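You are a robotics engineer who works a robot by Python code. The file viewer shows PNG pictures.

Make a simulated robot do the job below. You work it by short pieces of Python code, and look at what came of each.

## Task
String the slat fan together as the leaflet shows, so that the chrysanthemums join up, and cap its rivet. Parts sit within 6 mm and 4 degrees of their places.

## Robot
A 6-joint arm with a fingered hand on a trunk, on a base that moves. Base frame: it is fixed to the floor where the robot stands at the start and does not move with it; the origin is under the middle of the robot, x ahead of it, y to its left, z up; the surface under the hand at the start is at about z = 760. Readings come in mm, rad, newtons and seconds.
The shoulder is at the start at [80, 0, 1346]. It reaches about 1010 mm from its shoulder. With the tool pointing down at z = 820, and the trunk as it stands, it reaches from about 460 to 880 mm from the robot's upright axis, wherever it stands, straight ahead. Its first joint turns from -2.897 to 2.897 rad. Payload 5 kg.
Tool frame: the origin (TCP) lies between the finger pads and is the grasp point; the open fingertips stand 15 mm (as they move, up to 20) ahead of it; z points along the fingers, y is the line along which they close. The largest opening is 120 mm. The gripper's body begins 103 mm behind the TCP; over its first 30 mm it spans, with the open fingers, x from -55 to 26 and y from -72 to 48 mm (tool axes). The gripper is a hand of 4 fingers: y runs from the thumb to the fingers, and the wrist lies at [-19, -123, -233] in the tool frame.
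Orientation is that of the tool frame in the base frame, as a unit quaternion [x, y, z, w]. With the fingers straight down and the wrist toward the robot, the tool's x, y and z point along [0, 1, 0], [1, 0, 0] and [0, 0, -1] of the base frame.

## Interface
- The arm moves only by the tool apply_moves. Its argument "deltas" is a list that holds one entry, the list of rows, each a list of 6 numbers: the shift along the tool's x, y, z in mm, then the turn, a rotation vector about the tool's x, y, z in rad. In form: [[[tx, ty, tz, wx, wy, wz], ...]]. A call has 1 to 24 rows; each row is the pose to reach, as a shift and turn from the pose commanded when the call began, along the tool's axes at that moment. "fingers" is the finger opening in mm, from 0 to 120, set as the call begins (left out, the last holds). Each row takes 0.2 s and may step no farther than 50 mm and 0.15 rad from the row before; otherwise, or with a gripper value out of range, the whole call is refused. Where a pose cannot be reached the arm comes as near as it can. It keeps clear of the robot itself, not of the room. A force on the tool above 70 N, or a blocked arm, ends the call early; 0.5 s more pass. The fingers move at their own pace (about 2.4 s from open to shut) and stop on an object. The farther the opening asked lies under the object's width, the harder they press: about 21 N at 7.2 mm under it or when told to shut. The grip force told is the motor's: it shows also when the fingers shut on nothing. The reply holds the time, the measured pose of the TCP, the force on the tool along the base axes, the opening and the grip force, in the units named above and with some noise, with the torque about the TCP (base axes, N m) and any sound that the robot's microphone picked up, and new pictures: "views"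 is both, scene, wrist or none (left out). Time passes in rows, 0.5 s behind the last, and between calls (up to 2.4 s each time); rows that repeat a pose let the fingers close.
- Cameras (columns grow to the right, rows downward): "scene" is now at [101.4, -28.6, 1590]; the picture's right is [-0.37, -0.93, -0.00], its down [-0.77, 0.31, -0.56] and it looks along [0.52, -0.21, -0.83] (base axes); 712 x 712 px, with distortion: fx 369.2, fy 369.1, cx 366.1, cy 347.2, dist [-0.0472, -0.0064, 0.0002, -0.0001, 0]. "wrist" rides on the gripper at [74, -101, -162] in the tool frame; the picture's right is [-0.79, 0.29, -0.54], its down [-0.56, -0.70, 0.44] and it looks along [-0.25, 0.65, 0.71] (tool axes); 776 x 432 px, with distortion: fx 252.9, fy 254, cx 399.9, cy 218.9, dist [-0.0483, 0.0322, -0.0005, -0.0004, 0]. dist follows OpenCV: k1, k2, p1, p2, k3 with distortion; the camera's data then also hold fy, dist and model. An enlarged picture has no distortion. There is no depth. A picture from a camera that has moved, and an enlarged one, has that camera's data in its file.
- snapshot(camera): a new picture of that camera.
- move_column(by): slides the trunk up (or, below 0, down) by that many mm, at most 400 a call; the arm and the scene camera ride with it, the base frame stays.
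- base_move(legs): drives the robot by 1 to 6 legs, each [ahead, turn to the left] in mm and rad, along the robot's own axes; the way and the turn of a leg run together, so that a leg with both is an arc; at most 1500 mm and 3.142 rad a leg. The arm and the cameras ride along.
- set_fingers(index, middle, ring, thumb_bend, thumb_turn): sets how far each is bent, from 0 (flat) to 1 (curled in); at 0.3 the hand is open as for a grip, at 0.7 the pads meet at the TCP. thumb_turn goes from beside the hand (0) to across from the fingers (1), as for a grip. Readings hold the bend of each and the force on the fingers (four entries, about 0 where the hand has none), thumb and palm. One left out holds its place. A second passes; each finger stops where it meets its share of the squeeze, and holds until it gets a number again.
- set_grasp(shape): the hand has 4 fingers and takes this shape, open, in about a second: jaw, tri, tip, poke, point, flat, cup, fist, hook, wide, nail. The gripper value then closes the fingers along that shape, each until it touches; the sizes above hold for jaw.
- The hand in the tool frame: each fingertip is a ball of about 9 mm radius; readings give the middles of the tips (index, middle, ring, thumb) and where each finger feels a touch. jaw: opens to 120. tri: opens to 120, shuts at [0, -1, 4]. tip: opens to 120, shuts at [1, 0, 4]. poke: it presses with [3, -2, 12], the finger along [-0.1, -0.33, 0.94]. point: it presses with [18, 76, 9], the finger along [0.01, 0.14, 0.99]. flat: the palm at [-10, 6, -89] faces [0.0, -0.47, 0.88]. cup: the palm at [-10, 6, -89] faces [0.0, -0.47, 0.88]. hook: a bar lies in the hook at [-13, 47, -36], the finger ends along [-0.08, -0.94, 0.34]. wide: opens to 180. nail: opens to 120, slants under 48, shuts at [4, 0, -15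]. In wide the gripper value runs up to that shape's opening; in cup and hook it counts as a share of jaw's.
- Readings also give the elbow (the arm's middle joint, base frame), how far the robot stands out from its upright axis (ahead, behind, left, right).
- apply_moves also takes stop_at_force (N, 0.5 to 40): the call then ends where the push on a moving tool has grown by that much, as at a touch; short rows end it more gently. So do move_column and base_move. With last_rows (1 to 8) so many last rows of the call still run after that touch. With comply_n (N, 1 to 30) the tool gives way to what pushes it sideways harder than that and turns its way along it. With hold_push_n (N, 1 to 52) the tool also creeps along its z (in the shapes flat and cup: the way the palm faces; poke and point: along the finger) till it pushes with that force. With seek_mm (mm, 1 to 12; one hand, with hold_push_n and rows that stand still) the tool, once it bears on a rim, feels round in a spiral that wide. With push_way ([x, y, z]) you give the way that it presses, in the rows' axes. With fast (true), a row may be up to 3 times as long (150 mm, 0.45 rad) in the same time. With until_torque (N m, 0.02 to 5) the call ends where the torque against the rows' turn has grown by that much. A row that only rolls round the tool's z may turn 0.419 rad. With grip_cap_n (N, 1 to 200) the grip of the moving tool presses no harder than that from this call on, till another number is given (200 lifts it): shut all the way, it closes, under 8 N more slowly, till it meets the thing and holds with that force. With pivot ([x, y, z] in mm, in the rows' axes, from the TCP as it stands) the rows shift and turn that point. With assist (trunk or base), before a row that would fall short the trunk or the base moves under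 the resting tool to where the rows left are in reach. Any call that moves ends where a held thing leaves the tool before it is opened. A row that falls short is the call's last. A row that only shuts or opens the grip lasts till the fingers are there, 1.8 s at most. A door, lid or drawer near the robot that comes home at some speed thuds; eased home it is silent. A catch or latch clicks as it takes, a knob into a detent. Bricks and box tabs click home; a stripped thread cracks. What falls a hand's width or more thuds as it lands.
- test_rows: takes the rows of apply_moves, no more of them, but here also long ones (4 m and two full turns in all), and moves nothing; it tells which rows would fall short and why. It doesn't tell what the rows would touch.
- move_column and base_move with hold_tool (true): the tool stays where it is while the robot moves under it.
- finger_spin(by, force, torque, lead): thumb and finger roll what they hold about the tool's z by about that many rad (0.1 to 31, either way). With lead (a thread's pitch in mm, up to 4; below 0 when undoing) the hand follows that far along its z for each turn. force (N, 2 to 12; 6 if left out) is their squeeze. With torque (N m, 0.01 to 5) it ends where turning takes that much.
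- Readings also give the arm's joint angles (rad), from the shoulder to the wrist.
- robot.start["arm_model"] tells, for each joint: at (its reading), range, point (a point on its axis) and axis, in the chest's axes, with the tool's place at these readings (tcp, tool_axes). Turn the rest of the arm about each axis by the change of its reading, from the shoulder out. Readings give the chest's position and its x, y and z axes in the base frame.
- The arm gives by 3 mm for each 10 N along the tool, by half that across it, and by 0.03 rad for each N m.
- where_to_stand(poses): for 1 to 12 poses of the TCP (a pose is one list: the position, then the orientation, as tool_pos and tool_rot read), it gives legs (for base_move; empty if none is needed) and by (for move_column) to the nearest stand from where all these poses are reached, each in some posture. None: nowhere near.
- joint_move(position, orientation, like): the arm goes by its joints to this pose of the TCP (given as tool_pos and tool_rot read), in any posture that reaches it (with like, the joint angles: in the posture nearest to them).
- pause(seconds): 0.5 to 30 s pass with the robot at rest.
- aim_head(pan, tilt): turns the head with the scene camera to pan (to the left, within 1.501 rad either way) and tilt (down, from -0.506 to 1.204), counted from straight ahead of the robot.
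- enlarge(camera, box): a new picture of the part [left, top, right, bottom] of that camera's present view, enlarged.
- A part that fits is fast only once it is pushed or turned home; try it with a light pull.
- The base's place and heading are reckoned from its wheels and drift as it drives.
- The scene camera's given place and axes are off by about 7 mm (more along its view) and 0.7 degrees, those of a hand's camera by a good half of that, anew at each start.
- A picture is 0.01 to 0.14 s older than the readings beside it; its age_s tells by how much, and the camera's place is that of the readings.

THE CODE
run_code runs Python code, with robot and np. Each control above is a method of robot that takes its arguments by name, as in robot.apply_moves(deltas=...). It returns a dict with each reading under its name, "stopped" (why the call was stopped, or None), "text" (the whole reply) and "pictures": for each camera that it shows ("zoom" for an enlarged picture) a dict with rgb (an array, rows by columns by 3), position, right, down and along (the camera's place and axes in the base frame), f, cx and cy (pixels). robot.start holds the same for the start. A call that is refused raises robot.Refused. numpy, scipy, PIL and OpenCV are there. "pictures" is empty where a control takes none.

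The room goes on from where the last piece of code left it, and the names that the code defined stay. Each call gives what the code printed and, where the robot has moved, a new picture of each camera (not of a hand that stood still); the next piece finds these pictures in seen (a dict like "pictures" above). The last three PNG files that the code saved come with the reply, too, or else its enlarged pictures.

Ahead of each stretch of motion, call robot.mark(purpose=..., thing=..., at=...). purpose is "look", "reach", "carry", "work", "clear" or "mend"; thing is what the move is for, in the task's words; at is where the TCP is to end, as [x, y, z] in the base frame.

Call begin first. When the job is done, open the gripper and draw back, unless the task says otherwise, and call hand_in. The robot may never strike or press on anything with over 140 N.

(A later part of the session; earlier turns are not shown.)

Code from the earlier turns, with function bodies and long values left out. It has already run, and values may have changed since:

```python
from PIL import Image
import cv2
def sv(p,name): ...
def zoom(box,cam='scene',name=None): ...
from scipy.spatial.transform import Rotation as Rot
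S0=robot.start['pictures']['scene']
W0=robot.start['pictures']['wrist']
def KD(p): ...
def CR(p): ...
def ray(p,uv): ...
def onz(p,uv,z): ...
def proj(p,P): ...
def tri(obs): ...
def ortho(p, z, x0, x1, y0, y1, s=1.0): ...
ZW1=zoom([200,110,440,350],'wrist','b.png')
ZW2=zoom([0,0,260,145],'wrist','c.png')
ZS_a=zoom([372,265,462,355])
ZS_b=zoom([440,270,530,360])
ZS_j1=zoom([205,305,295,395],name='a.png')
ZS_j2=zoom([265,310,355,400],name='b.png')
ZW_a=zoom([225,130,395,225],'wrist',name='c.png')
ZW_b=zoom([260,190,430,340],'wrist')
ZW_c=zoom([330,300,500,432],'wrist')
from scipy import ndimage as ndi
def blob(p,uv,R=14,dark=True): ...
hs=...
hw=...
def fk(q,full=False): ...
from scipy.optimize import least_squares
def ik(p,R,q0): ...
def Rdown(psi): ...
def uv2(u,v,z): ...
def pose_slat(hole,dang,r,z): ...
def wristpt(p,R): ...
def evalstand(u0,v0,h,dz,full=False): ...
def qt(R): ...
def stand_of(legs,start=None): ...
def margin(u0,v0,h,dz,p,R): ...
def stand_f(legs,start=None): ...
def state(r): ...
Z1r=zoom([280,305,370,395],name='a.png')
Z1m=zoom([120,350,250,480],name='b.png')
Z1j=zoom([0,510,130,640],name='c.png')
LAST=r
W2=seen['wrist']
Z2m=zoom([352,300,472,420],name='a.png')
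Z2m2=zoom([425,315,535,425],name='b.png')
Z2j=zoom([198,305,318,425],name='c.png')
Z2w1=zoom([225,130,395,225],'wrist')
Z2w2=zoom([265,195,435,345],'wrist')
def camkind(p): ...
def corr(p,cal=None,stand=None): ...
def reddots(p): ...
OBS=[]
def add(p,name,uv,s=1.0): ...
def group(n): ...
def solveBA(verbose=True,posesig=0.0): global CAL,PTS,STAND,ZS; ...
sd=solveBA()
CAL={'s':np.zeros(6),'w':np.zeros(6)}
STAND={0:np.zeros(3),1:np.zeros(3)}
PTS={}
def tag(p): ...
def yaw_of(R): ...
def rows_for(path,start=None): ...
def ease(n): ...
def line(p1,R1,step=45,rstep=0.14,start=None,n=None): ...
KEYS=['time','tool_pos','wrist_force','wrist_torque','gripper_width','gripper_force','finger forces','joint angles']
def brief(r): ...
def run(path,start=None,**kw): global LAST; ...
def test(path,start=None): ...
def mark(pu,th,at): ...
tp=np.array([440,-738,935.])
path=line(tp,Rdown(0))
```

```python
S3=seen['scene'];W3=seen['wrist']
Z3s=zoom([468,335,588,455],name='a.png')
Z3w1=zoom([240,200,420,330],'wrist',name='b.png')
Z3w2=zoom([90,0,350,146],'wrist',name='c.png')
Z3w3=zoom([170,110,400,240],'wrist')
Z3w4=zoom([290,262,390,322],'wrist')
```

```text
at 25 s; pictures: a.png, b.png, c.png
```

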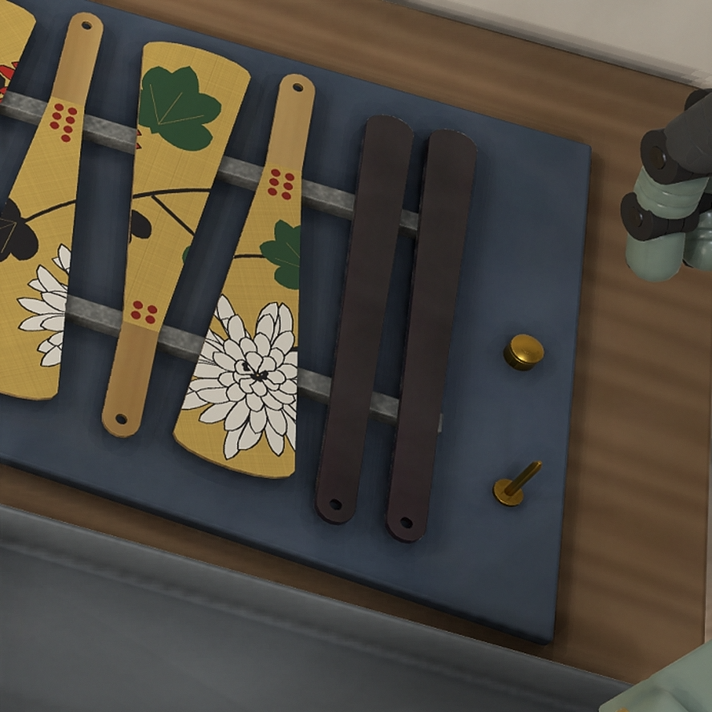

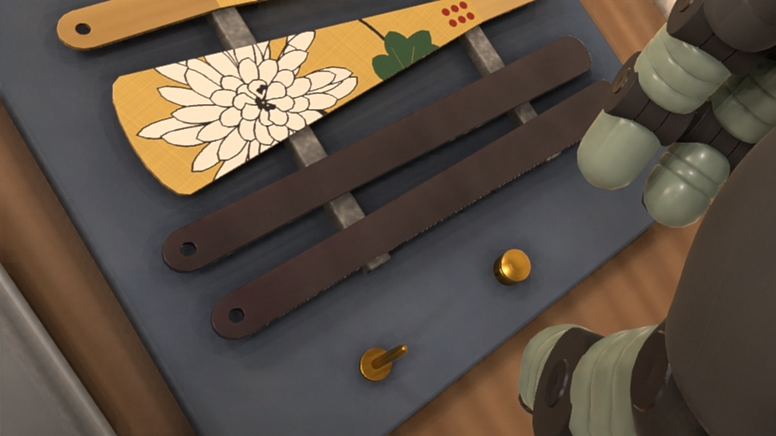

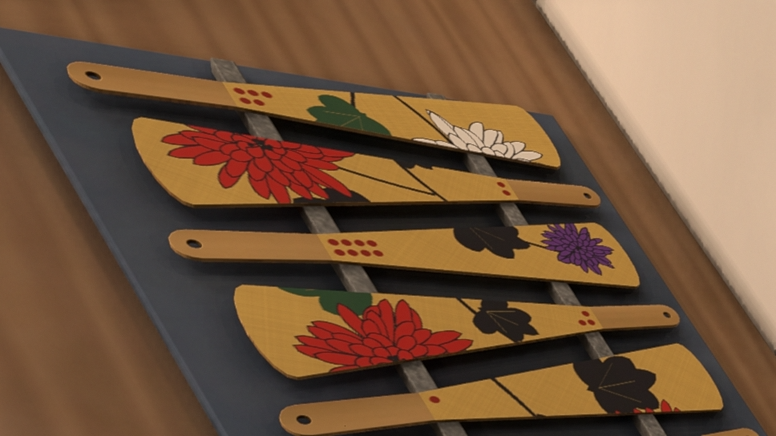

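```python
OBS0=[o for o in OBS if o[0].get('stand',1)==0];OBS=[o for o in OBS if o[0].get('stand',1)==1]
for k,uv in {7:(86,25),4:(121,419),6:(297,88)}.items(): add(Z3s,'h%d'%k,blob(Z3s,uv)[0])
for k,uv in {5:(92,75),2:(586,195),8:(193,243),3:(667,315),1:(303,419)}.items(): add(Z3w2,'h%d'%k,blob(Z3w2,uv,10)[0])
add(Z3w1,'h4',blob(Z3w1,(83,29))[0])
add(Z3s,'gA',(335.5,505));add(Z3s,'gB',(406,522.5));add(Z3w1,'gA',(188,249));add(Z3w1,'gB',(235.5,315.5))
add(Z3s,'rivtip',(540.5,463));add(Z3w1,'rivtip',(405.5,348));add(Z3s,'rivhead',(508.7,491));add(Z3w1,'rivhead',(375,363))
add(Z3s,'cap',(526.5,348));add(Z3w1,'cap',(515,265))
# red dots, named from one reference picture per region
DOTS={}
def adddots(p,tol=2.5,new=False,z=None,offset=None):
    z=ZS if z is None else z
    d=reddots(p);q=corr(p);n=0
    P=np.array([onz(q,x[:2],z) for x in d])
    if offset is not None and len(P): P=P+offset
    for x,X in zip(d,P):
        if DOTS:
            nm=min(DOTS,key=lambda k:np.linalg.norm(DOTS[k][:2]-X[:2]));e=np.linalg.norm(DOTS[nm][:2]-X[:2])
        else: e=99
        if e<tol: add(p,nm,x[:2],0.7);n+=1
        elif new and e>3.2: nm='d%d'%len(DOTS);DOTS[nm]=X;add(p,nm,x[:2],0.7);n+=1
    return n,len(d)
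sd=solveBA()
for n in PTS:
    if n in sd: print(n,PTS[n],sd[n])
```

```text
s [ -0.44  -3.85 -12.14   5.09   8.3   10.05] [1.4  3.13 4.58 1.57 1.64 1.66]
w [  6.76   8.38  21.91 -14.56  15.49   2.53] [3.   2.77 4.24 2.78 3.09 1.99]
zs 740.8137238141178 5.45061693544602 stand [-0. -0.  0.]
s 1915 5 rms 0.46 h1 [-0.02  0.93] | s 2178 5 rms 0.54 h5 [ 1.09 -0.62] | s 2344 3 rms 0.18 h3 [-0.09 -0.32] | w 1134 4 rms 1.76 h2 [3.28 0.9 ] | s 1495 17 rms 0.38 o4 [-0.7  -1.58] | s 2153 17 rms 0.37 o4 [-0.68  1.63] | s 2912 2 rms 0.74 rivtip [ 1.28 -0.06] | s 2102 8 rms 0.51 gB [0.32 1.31] | w 737 5 rms 0.99 h3 [-1.67  0.22] | w 837 6 rms 0.55 rivhead [ 0.31 -1.24] | 
cap [ 520.17 -798.16  730.98] [1.67 1.97 6.15]
gA [ 454.56 -674.76  741.19] [1.19 1.09 5.57]
gB [ 442.1  -702.07  740.87] [1.21 1.15 5.64]
h1 [ 556.43 -500.09  740.83] [1.13 1.1  5.45]
h2 [ 819.15 -474.81  740.8 ] [1.55 1.54 5.45]
h3 [ 770.02 -562.7   740.81] [1.55 1.49 5.45]
h4 [ 508.01 -595.52  740.82] [1.17 1.08 5.45]
h5 [ 653.24 -324.89  740.78] [1.19 1.19 5.45]
h6 [ 668.85 -742.39  740.81] [1.71 1.56 5.45]
h7 [ 720.57 -650.31  740.81] [1.68 1.55 5.45]
h8 [ 604.26 -412.53  740.83] [1.15 1.16 5.45]
i3 [771.57  38.54 751.83] [11.56  5.46 15.55]
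i4 [769.21   9.73 751.8 ] [11.29  4.88 15.29]
i5 [757.47 -18.09 754.63] [10.79  4.31 14.9 ]
i6 [737.7  -43.5  760.74] [10.13  3.79 14.42]
i7 [718.2  -63.2  760.19] [ 9.57  3.41 14.15]
i8 [695.9  -76.52 756.64] [ 9.05  3.15 13.99]
o3 [842.79  41.95 741.31] [13.78  5.92 16.77]
o4 [832.49  -3.29 748.63] [13.55  5.06 16.6 ]
o5 [813.1  -45.93 755.77] [12.09  4.01 15.3 ]
o6 [788.75 -82.58 758.02] [11.28  3.32 14.85]
o7 [ 760.39 -111.48  755.4 ] [10.46  2.8  14.51]
o8 [ 719.   -134.41  761.62] [ 9.41  2.37 13.97]
ring [643.17  44.63 738.77] [ 8.45  5.02 14.49]
rivhead [ 453.67 -759.49  729.78] [1.28 1.54 5.96]
rivtip [ 454.33 -760.83  759.26] [1.31 1.54 5.94]
sbi [652.03 -86.63 731.55] [ 8.32  2.94 14.31]
sbo [ 659.66 -148.99  737.02] [ 8.36  2.09 14.19]
sti [647.67 -88.11 768.12] [ 7.9   2.83 13.31]
sto [ 664.86 -148.3   756.64] [ 8.27  2.09 13.68]
at 25 s; pictures: none, as the robot has not moved
```

```python
for n in ['h5','h2','h8','h3']:
    o=[(o[0],o[1]) for o in OBS if o[2]==n and camkind(o[0])=='w'];print(n,tri(o))
for n in ['h5','h2','h8','h3','h1','h4','gA','gB','rivtip','rivhead','cap']:
    o=[(o[0],o[1]) for o in OBS if o[2]==n and (o[0] is Z3s or o[0] is Z2m or o[0] is Z3w1 or o[0] is Z3w2)];print(n,tri(o))
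for p in (W0,W2,W3): print(p['position'],CR(p).ravel()*100)
p,R=state(LAST);print(R.T@(W3['position']-p))
for p in (Z2w1,Z3w1,Z3w2,Z2m,Z3s): print({k:v for k,v in p.items() if k in('f','cx','cy','fy','dist','position')})
# zoom vs. full picture
for Z,W,uvs in ((Z3w2,W3,[(92,75),(193,243),(303,419)]),(Z3w1,W3,[(83,29)]),(Z2w1,W2,[(80,156),(226,385)])):
    for uv in uvs:
        b=blob(Z,uv,10)[0];o,v=ray(Z,b);u=proj(W,o+v*400)[0];print(u,blob(W,u,3)[0])
```

```text
h5 (array([ 637.73, -301.14,  762.83]), [np.float64(1.1532407433967045), np.float64(1.1532407433968113)])
h2 (array([ 810.76, -445.43,  756.45]), [np.float64(0.5930238991105565), np.float64(0.5930238991104526)])
h8 (array([ 590.88, -388.83,  761.87]), [np.float64(1.6209273200222907), np.float64(1.6209273200222385)])
h3 (array([ 763.1 , -534.83,  755.58]), [np.float64(0.5862626402778393), np.float64(0.5862626402778869)])
h5 (array([ 626.87, -312.27,  772.72]), [np.float64(0.43669064318569795), np.float64(0.43669064318582534)])
h2 (array([ 788.9 , -454.24,  770.36]), [np.float64(2.239269238982276), np.float64(2.2392692389824194)])
h8 (array([ 582.02, -396.41,  770.94]), [np.float64(0.10868074204466625), np.float64(0.10868074204461564)])
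h3 (array([ 744.96, -539.18,  768.19]), [np.float64(2.2628157648518443), np.float64(2.2628157648518705)])
h1 (array([ 538.96, -481.01,  768.24]), [np.float64(0.29828618513116995), np.float64(0.2982861851310237)])
h4 (array([ 495.3 , -574.19,  763.84]), [np.float64(0.9298987783153416), np.float64(0.9298987783152857)])
gA (array([ 445.92, -652.87,  759.83]), [np.float64(1.9598842629279978), np.float64(1.9598842629281192)])
gB (array([ 434.55, -680.16,  758.29]), [np.float64(2.5519859666090627), np.float64(2.5519859666090223)])
rivtip (array([ 449.42, -740.35,  769.5 ]), [np.float64(1.827617258826474), np.float64(1.8276172588263662)])
rivhead (array([ 447.79, -737.75,  743.33]), [np.float64(2.454964769598738), np.float64(2.4549647695986856)])
cap (array([ 516.35, -777.36,  738.95]), [np.float64(0.20926714838229524), np.float64(0.2092671483821955)])
[ 387.6 -446.2 1153.4] [ 28.67 -78.99  54.21 -70.18 -55.84 -44.24  65.21 -25.37 -71.44]
[ 385.2 -447.9 1153.8] [ 28.3  -78.92  54.51 -70.59 -55.61 -43.87  64.94 -26.06 -71.44]
[ 337.8 -663.9 1095.8] [ 29.05 -78.91  54.13 -69.98 -56.1  -44.22  65.26 -25.04 -71.52]
[  74.37 -102.73 -161.06]
{'position': array([ 385.2, -447.9, 1153.8]), 'f': 1134.5, 'cx': 797.9, 'cy': 405.6}
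{'position': array([ 337.8, -663.9, 1095.8]), 'f': 837.2, 'cx': 623.6, 'cy': 62.8}
{'position': array([ 337.8, -663.9, 1095.8]), 'f': 737.4, 'cx': 910.7, 'cy': 646.2}
{'position': array([ 150.3, -224.9, 1590.7]), 'f': 2178.1, 'cx': 83.2, 'cy': 279.6}
{'position': array([ 150.2, -224.7, 1590.7]), 'f': 2102.6, 'cx': -582.6, 'cy': 77.0}
[113.2   17.73] [112.22  16.89]
[155.97  81.22] [155.38  80.75]
[195.02 142.01] [194.5 141.5]
[238.68 208.56] [238. 208.]
[241.16 164.85] [240.09 163.55]
[274.85 213.48] [276.75 210.62]
at 25 s; pictures: none, as the robot has not moved
```

```python
Z3m=zoom([352,300,472,420]);Z3j=zoom([198,305,318,425])
mark('reach','rivet',[440,-738,855])
r=robot.move_column(by=-80);LAST=r;brief(r)
```

```text
{'time': 26.5, 'tool_pos': [439.7, -737.1, 855.5], 'wrist_force': [0.9, 0.5, 0.4], 'wrist_torque': [-0.05, -0.01, -0.02], 'gripper_width': 39.7, 'gripper_force': 0.1, 'finger forces': [0.0, 0.0, 0.0, 0.0, 0.0, 0.0], 'joint angles': [0.44, 0.54, 0.0, 1.6, 0.61, -1.81, -0.94]} yaw -0.00 z-axis [   -1.4    -1.4 -1000. ] chest z 1269.4 stopped None
at 27 s; pictures: scene, wrist, 075_zoom.png, 076_zoom.png
```

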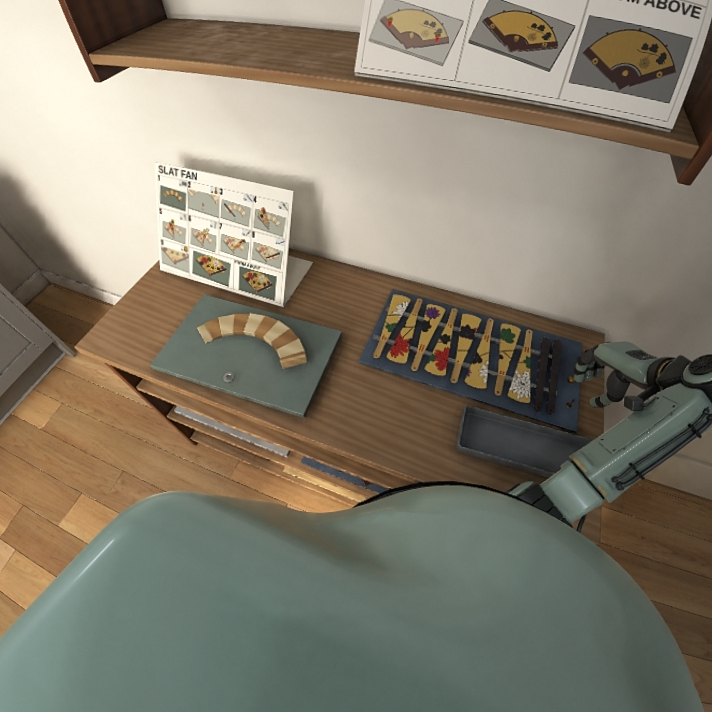

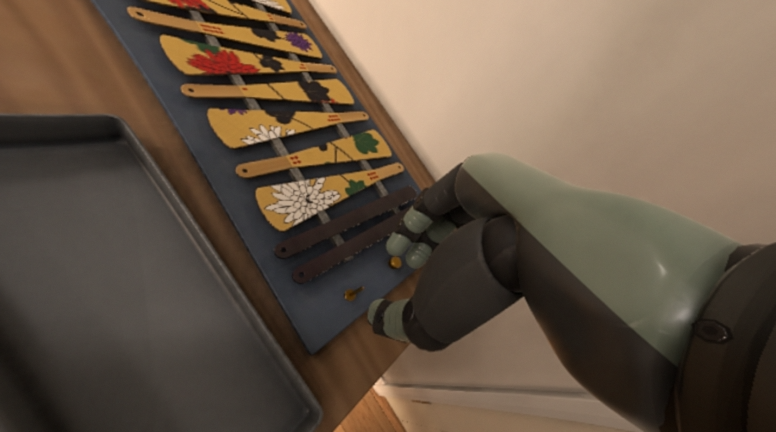

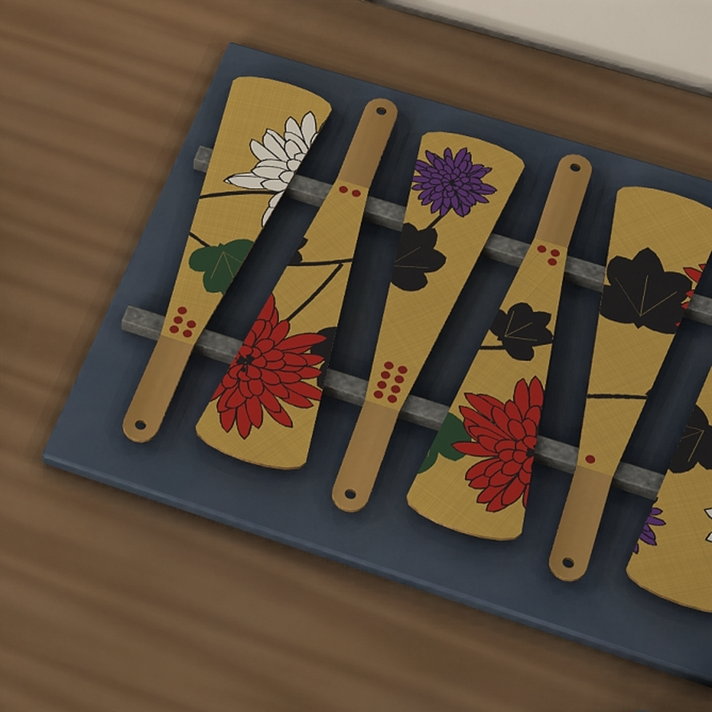

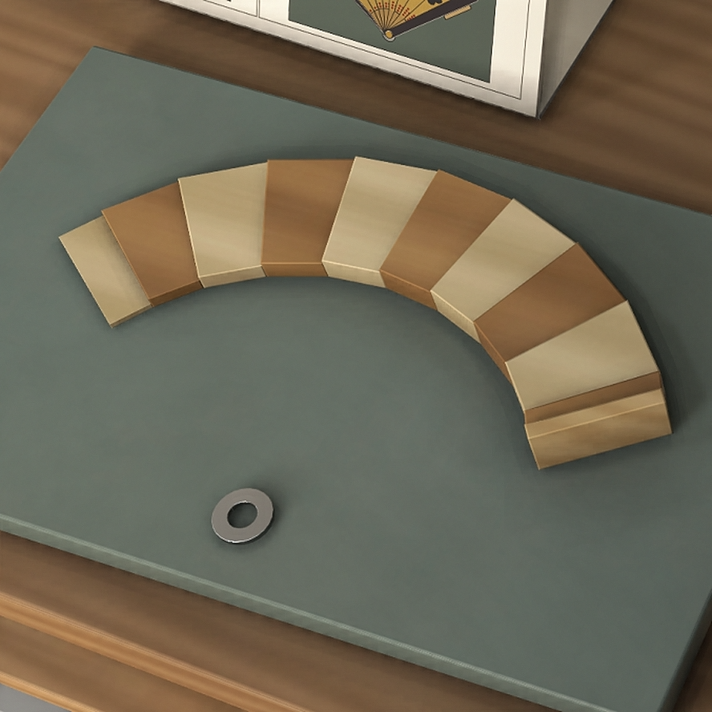

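```python
S4=seen['scene'];W4=seen['wrist']
Z4m=zoom([358,280,478,400]);Z4s=zoom([470,310,590,430],name='a.png');Z4j=zoom([190,285,310,405])
Z4w1=zoom([262,200,432,320],'wrist',name='b.png');Z4w2=zoom([215,100,415,212],'wrist');Z4w3=zoom([120,0,360,135],'wrist');Z4w4=zoom([310,255,420,315],'wrist',name='c.png')
CAL={'s':np.zeros(6),'w':np.zeros(6)};STAND={0:np.zeros(3),1:np.zeros(3)};PTS={};ZS=765
def dotsplane(p,z=765):
    d=reddots(p);return d,np.array([onz(corr(p),x[:2],z) for x in d])
d1,P1=dotsplane(Z2m);d2,P2=dotsplane(Z3s);d3,P3=dotsplane(Z2m2);print(len(d1),len(d2),len(d3))
REF=[]
for X in np.r_[P1,P2,P3]:
    if not REF or min(np.linalg.norm(X-Y) for Y in REF)>2.5: REF.append(X)
REF=np.array(REF);print(len(REF))
def matchdots(p,maxoff=25,tol=1.8,z=765,ref=None,addit=True):
    ref=REF if ref is None else ref
    d,P=dotsplane(p,z)
    if len(d)==0: return 0,0
    # affine-tolerant: best translation, then refine by affine fit
    best=(0,None)
    for X in P:
        for Y in ref:
            o=Y-X
            if np.linalg.norm(o[:2])>maxoff: continue
            D=np.linalg.norm((P+o)[:,None,:2]-ref[None,:,:2],axis=2).min(1);sc=np.exp(-(D/2.0)**2).sum()
            if sc>best[0]: best=(sc,o)
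    Q=(P+best[1])[:,:2]
    for it in range(5):
        D=np.linalg.norm(Q[:,None]-ref[None,:,:2],axis=2);j=D.argmin(1);ok=D.min(1)<(2.4 if it<3 else tol)
        if ok.sum()>=8:
            M,_=cv2.estimateAffinePartial2D(P[ok,:2].astype(np.float32),ref[j[ok],:2].astype(np.float32),method=cv2.LMEDS);Q=P[:,:2]@M[:,:2].T+M[:,2]
    if addit:
        for x,k,o in zip(d,j,ok):
            if o: add(p,'d%d'%k,x[:2],0.5)
    return ok.sum(),len(d),best[1],np.round(D.min(1)[ok].mean(),2)
OBSK=list(OBS)
for n in ['Z1m','Z1m2','Z2m','Z2m2','Z3s','Z3m','Z4m','Z4s','Z2w1','Z2w2','Z3w1','Z3w2','Z3w3','Z4w2','Z4w3']:
    print(n,matchdots(globals()[n]))
```

```text
19 17 15
36
Z1m (np.int64(25), 25, array([0.81, 2.42, 0.  ]), np.float64(0.11))
Z1m2 (np.int64(18), 18, array([0.86, 2.44, 0.  ]), np.float64(0.08))
Z2m (np.int64(19), 19, array([0., 0., 0.]), np.float64(0.0))
Z2m2 (np.int64(15), 15, array([-0.06, -0.03, -0.  ]), np.float64(0.08))
Z3s (np.int64(17), 17, array([0., 0., 0.]), np.float64(0.0))
Z3m (np.int64(19), 19, array([-0.01, -0.05, -0.  ]), np.float64(0.07))
Z4m (np.int64(19), 19, array([ 0.06, -0.31,  0.  ]), np.float64(0.08))
Z4s (np.int64(17), 17, array([ 0.08, -0.3 ,  0.  ]), np.float64(0.08))
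Z2w1 (np.int64(18), 18, array([-2.03,  1.76, -0.  ]), np.float64(0.1))
Z2w2 (np.int64(23), 23, array([-1.73,  1.66,  0.  ]), np.float64(0.11))
Z3w1 (np.int64(5), 5, array([-1.87,  5.05,  0.  ]), np.float64(0.2))
Z3w2 (np.int64(19), 19, array([-3.49, -4.84,  0.  ]), np.float64(0.12))
Z3w3 (np.int64(7), 18, array([-3.74,  1.59,  0.  ]), np.float64(0.26))
Z4w2 (np.int64(17), 17, array([-7.67,  1.39,  0.  ]), np.float64(0.1))
Z4w3 (np.int64(21), 21, array([-7.85,  1.5 ,  0.  ]), np.float64(0.11))
at 27 s; pictures: a.png, b.png, c.png
```

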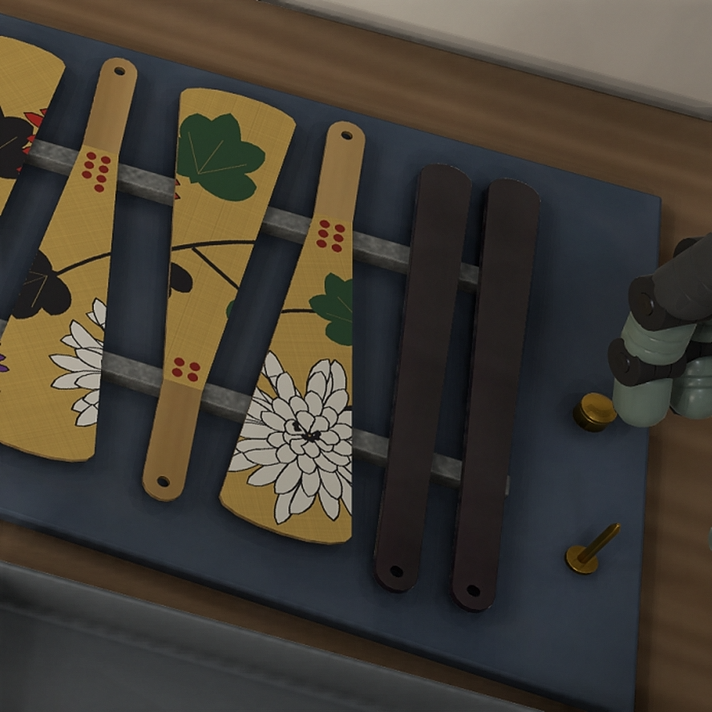

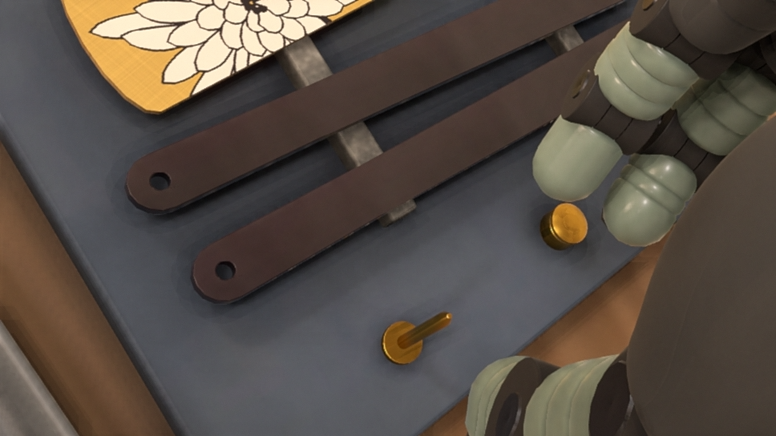

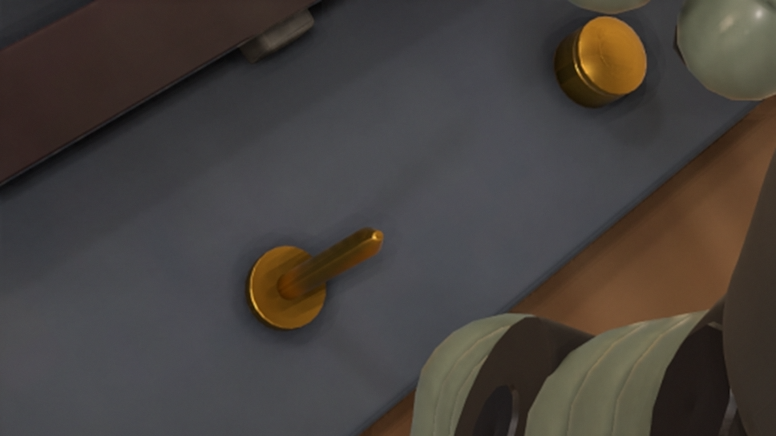

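```python
OBS=[o for o in OBS if not(o[0] is Z3w3 and o[2][0]=='d') and not(o[0] is Z3w2 and o[2][0]=='d')]
for k,uv in {7:(119,71),4:(163,481),6:(346,135)}.items(): add(Z4s,'h%d'%k,blob(Z4s,uv)[0])
add(Z4s,'gA',(397,571.5));add(Z4s,'gB',(473.5,590.5));add(Z4w1,'gA',(159.7,181.3));add(Z4w1,'gB',(225,270.3))
add(Z4s,'rivtip',(616.5,525.5));add(Z4w4,'rivtip',(377.5,235.5));add(Z4s,'rivhead',(582,558.5));add(Z4w4,'rivhead',(288.5,286.5))
add(Z4s,'cap',(599,408));add(Z4w4,'cap',(611,56))
def autoholes(p,ks,R=10):
    for k in ks:
        uv=proj(corr(p),HP[k])[0]
        if R+12<uv[0]<p['rgb'].shape[1]-R-12 and R+12<uv[1]<p['rgb'].shape[0]-R-12:
            yield k,uv
OBSALL=list(OBS)
OBS=[o for o in OBSALL if camkind(o[0])=='s']
sd=solveBA()
MAP={n:PTS[n].copy() for n in PTS}
def pnp(pics,obs):
    oo=[o for o in obs if any(o[0] is p for p in pics) and o[2] in MAP and group(o[2])]
    def f(x):
        cal={'w':x*[1,1,1,1e-3,1e-3,1e-3]}
        return np.concatenate([(proj(corr(o[0],cal),MAP[o[2]])[0]-o[1])/o[3] for o in oo])
    s=least_squares(f,np.zeros(6),loss='soft_l1');sdv=np.sqrt(np.diag(np.linalg.inv(s.jac.T@s.jac)))
    R=CR(pics[0]).T
    print(len(oo),s.x,'sd',sdv,'rms',np.sqrt((s.fun**2).mean()),'world',R@s.x[:3],R@s.x[3:])
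pnp([Z2w1,Z2w2],OBSALL);pnp([Z3w1,Z3w2,Z3w3],OBSALL);pnp([Z4w2,Z4w3],OBSALL)
```

```text
s [-0.24  3.44 -5.31  4.47  0.75  0.08] [0.72 3.27 4.81 0.69 4.49 6.54]
w [ 0. -0. -0.  0.  0. -0.] [2.3 2.3 3.5 4.5 4.5 4.5]
zs 762.1711887592692 5.826906614377635 stand [ 0. -0.  0.]
s 1915 30 rms 0.11 d9 [-0.02 -0.29] | s 2178 24 rms 0.15 d3 [-0.37 -0.06] | s 2344 18 rms 0.09 d22 [ 0.23 -0.08] | s 1495 17 rms 0.48 o4 [-0.77 -1.84] | s 2153 17 rms 0.48 o4 [-0.79  1.86] | s 2912 2 rms 0.81 rivhead [-0.93 -1.24] | s 2102 25 rms 0.24 rivtip [-1.33 -0.48] | s 2332 18 rms 0.11 d20 [0.01 0.23] | s 2178 19 rms 0.12 d15 [-0.29 -0.18] | s 2176 19 rms 0.22 d2 [ 0.47 -0.03] | s 2109 25 rms 0.20 rivtip [0.88 0.44] | 
45 [-5.03  2.42 11.94  4.38  1.03 -0.68] sd [0.73 0.78 0.27 1.62 1.6  0.62] rms 5.757402236154083 world [  4.62  -0.49 -12.33] [ 0.07 -3.86  2.42]
11 [-5.07  0.42 12.8   0.72  2.33 -0.51] sd [0.99 0.97 0.73 2.29 2.58 1.09] rms 0.20683927672959207 world [  6.58   0.56 -12.09] [-1.76 -1.75 -0.27]
38 [-5.74  0.89 13.37  1.45  1.99  0.06] sd [0.3  0.27 0.29 0.81 0.88 0.36] rms 0.26562438753136475 world [  6.45   0.69 -13.06] [-0.94 -2.27 -0.14]
at 27 s; pictures: none, as the robot has not moved
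```

```python
cal={'w':np.array([-5.5,1.5,12.5,0.0025,0.0015,0]),'s':CAL['s']}
keep=[]
for o in OBSALL:
    if camkind(o[0])=='w' and o[2] in MAP and group(o[2]):
        e=proj(corr(o[0],cal),MAP[o[2]])[0]-o[1]
        if np.abs(e).max()>5: print(tag(o[0]),o[2],e);continue
    if o[2][0]=='h': o=(o[0],o[1],o[2],2.5)
    keep.append(o)
OBS=keep
sd=solveBA()
for n in PTS:
    if n in sd and n[0]!='d': print(n,PTS[n],sd[n])
```

```text
Z2w1 h5 [13.74 23.56]
Z2w1 h2 [18.37 19.5 ]
Z2w1 h8 [12.44 26.1 ]
Z2w1 h3 [18.36 19.49]
s [ -0.19  -1.39 -12.57   4.4    3.16   3.18] [0.42 1.61 2.33 0.49 0.5  0.49]
w [-1.42 -1.42  4.63 -0.29  6.19  1.76] [1.53 1.26 2.02 0.47 0.87 0.5 ]
zs 771.944500143129 2.778929282212513 stand [-0.  0.  0.]
s 1915 30 rms 0.16 h5 [ 0.53 -0.21] | s 2178 24 rms 0.17 d3 [-0.41 -0.03] | s 2344 18 rms 0.17 h4 [0.13 0.52] | s 1495 17 rms 0.47 o4 [-0.76 -1.81] | s 2153 17 rms 0.46 o4 [-0.77  1.84] | s 2912 2 rms 0.71 rivhead [-0.66 -0.9 ] | s 2102 25 rms 0.29 rivtip [-1.35 -0.57] | w 737 5 rms 0.62 h5 [ 0.14 -1.21] | w 837 11 rms 0.78 rivhead [2.3  0.49] | s 2332 18 rms 0.10 d10 [-0.07  0.29] | s 2178 19 rms 0.15 d15 [-0.35 -0.14] | s 2176 19 rms 0.25 d5 [0.6  0.04] | s 2109 25 rms 0.36 rivtip [ 1.68 -0.4 ] | w 1134 18 rms 0.24 d5 [-0.31 -0.51] | w 726 23 rms 0.25 d35 [0.72 0.23] | w 965 17 rms 0.31 d27 [-0.76  0.13] | w 800 21 rms 0.22 d22 [-0.04  0.39] | w 908 2 rms 0.31 gB [-0.46 -0.38] | w 1767 3 rms 0.52 cap [-0.83 -0.11] | 
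cap [ 504.58 -768.6   769.03] [0.69 0.56 2.93]
gA [ 443.57 -654.33  773.4 ] [0.4  0.35 2.84]
gB [ 431.86 -680.41  773.53] [0.42 0.38 2.87]
h1 [ 540.25 -485.94  771.94] [0.62 0.61 2.78]
h2 [ 792.73 -459.25  771.95] [1.02 0.85 2.78]
h3 [ 746.13 -544.23  771.95] [0.84 0.76 2.78]
h4 [ 494.43 -578.12  771.94] [0.58 0.58 2.78]
h5 [ 631.84 -316.05  771.94] [0.74 0.68 2.78]
h6 [ 650.48 -717.87  771.94] [1.04 0.98 2.78]
h7 [ 699.48 -629.1   771.94] [1.07 0.98 2.78]
h8 [ 585.14 -401.05  771.94] [0.73 0.68 2.78]
i3 [737.6   31.97 789.79] [ 8.6   4.12 11.56]
i4 [735.84   4.56 789.41] [ 8.6   3.74 11.6 ]
i5 [725.15 -21.98 791.72] [ 8.4   3.35 11.52]
i6 [706.78 -46.31 797.15] [ 8.04  2.97 11.32]
i7 [688.56 -65.21 796.25] [ 7.76  2.7  11.31]
i8 [667.53 -78.07 792.6 ] [ 7.43  2.51 11.3 ]
o3 [805.06  35.61 780.3 ] [10.1   4.41 12.32]
o4 [796.18  -7.4  786.55] [10.67  3.98 12.97]
o5 [778.45 -48.13 792.84] [ 9.46  3.1  11.89]
o6 [755.87 -83.23 794.49] [ 9.04  2.57 11.76]
o7 [ 729.42 -110.97  791.44] [ 8.65  2.17 11.8 ]
o8 [ 690.36 -133.18  796.94] [ 7.89  1.81 11.47]
ring [615.57  37.06 776.48] [ 6.54  3.96 11.18]
rivhead [ 442.85 -734.6   763.95] [0.51 0.45 2.93]
rivtip [ 442.98 -734.72  793.55] [0.56 0.47 2.94]
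sbi [625.88 -88.01 768.24] [ 7.04  2.41 11.9 ]
sbo [ 633.93 -147.55  773.05] [ 7.11  1.6  11.82]
sti [621.78 -89.46 803.16] [ 6.57  2.27 10.82]
sto [ 639.01 -146.85  791.66] [ 7.14  1.6  11.5 ]
at 27 s; pictures: none, as the robot has not moved
```

```python
mark('reach','rivet',[443,-735,822])
r=robot.set_grasp(shape='tip');LAST=r;print(r['text'])
tp=np.array([442.9,-735.7,822.]);r=run(line(tp,Rdown(0),step=6),fingers=22);print(r['fingertips'],r['bend'])
```

```text
time: 27.4
tool_pos: [440.7, -737.1, 855.2]
tool_rot: [0.707, 0.707, -0.001, 0.0]
wrist_force: [-0.6, 0.1, -0.6]
wrist_torque: [-0.04, 0.0, 0.0]
gripper_width: 115.9
gripper_force: 0.0
shape: tip
bend: [0.31, 0.91, 0.93, 0.31, 0.97]
finger forces: [0.1, 0.0, 0.1, 0.1, 0.0, 0.0]
fingertips: [[-0.2, 65.9, 2.6], [-10.7, -4.3, -51.7], [-33.2, -6.2, -62.6], [0.1, -68.9, 3.0]]
joint angles: [0.436, 0.536, 0.0, 1.6, 0.611, -1.812, -0.937]
elbow: [204.2, -474.0, 938.6]
trunk travel left (down, up): [-545.0, 295.0]
robot x, y, heading: [51.0, -194.4, -0.752]
stands out: [723.0, 296.0, 338.0, 338.0]
chest position: [51.8, -193.9, 1269.4]
chest axes: [[0.7326, -0.6806, 0.0], [0.6806, 0.7326, 0.0001], [0.0, -0.0001, 1.0]]
head pan, tilt: [0.618, 0.97]
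{'time': 29.3, 'tool_pos': [442.9, -735.5, 820.9], 'wrist_force': [-0.3, 0.1, -0.2], 'wrist_torque': [0.01, 0.03, 0.01], 'gripper_width': 27.3, 'gripper_force': 0.1, 'finger forces': [0.0, 0.0, 0.0, 0.0, 0.1, 0.1], 'joint angles': [0.43, 0.5, 0.0, 1.55, 0.6, -1.74, -0.98]} yaw 0.16 z-axis [   -1.4    -1.4 -1000. ] chest z 1269.4 stopped None
["joints allow a turn about the tool's z of: [2.443, -0.698]"]
[[1.1, 21.6, 4.8], [-10.6, -3.9, -56.1], [-32.8, -9.0, -65.2], [-0.1, -26.2, 4.1]] [0.61, 0.93, 0.95, 0.59, 1.0]
at 29 s; pictures: scene, wrist
```

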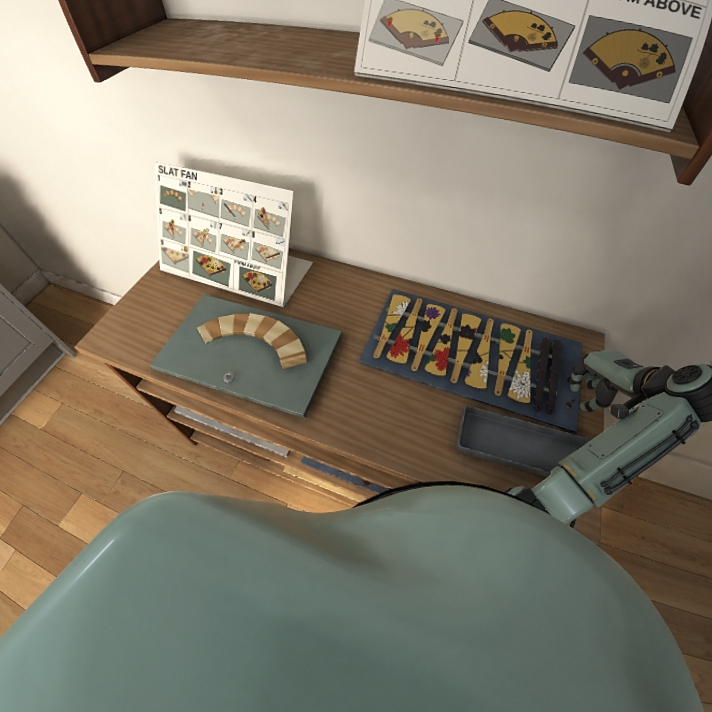

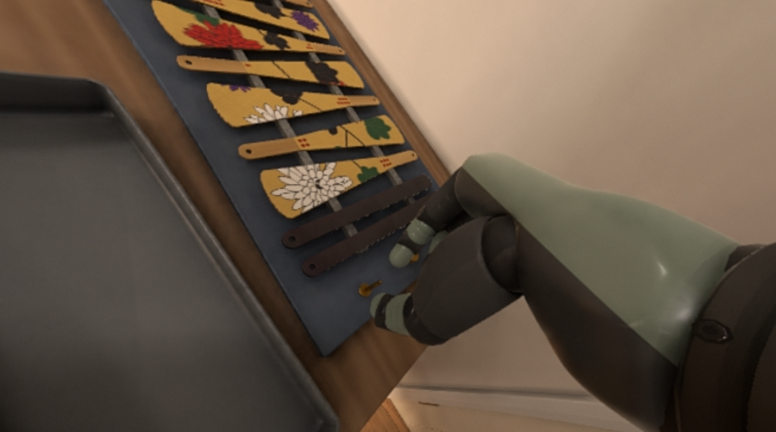

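```python
S5=seen['scene'];W5=seen['wrist']
Z5w=zoom([335,235,455,335],'wrist');Z5s=zoom([535,345,625,435]);Z5w2=zoom([215,80,425,200],'wrist');Z5w3=zoom([150,0,360,118],'wrist')
p,R=state(LAST)
print(R.T@(W5['position']-p),W5['position'],Z5w['position'])
def draw(pic,items,name,up=1):
    im=cv2.resize(pic['rgb'],None,fx=up,fy=up,interpolation=cv2.INTER_CUBIC).copy();q=corr(pic)
    for it in items:
        if it[0]=='ball':
            X,rad=it[1],it[2];v=X-q['position'];D=np.linalg.norm(v);v=v/D;a=np.cross(v,[0,0,1.]);a/=np.linalg.norm(a);b=np.cross(v,a)
            t=np.linspace(0,2*np.pi,60);P=X+rad*(np.outer(np.cos(t),a)+np.outer(np.sin(t),b))
        elif it[0]=='circ':
            t=np.linspace(0,2*np.pi,40);P=it[1]+it[2]*np.stack([np.cos(t),np.sin(t),0*t],1)
        else: P=np.array(it[1])
        uv=(proj(q,P)+0.5)*up-0.5
        cv2.polylines(im,[np.round(uv*16).astype(np.int32)],False,it[-1] if isinstance(it[-1],tuple) else (0,255,255),1,cv2.LINE_AA,4)
    Image.fromarray(im).save(name)
items=[('ball',p+R@np.array([1,19.5,4.9]),9),('ball',p+R@np.array([0,-20.5,4.1]),9),('line',[PTS['rivhead'],PTS['rivtip']]),('circ',PTS['rivhead'],6.5)]
draw(Z5w,items,'a.png',2);draw(Z5s,items,'b.png',2)
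```

```text
[  72.66 -103.22 -161.16] [ 339.7 -662.9  982.1] [ 339.7 -662.9  982.1]
at 29 s; pictures: a.png, b.png
```

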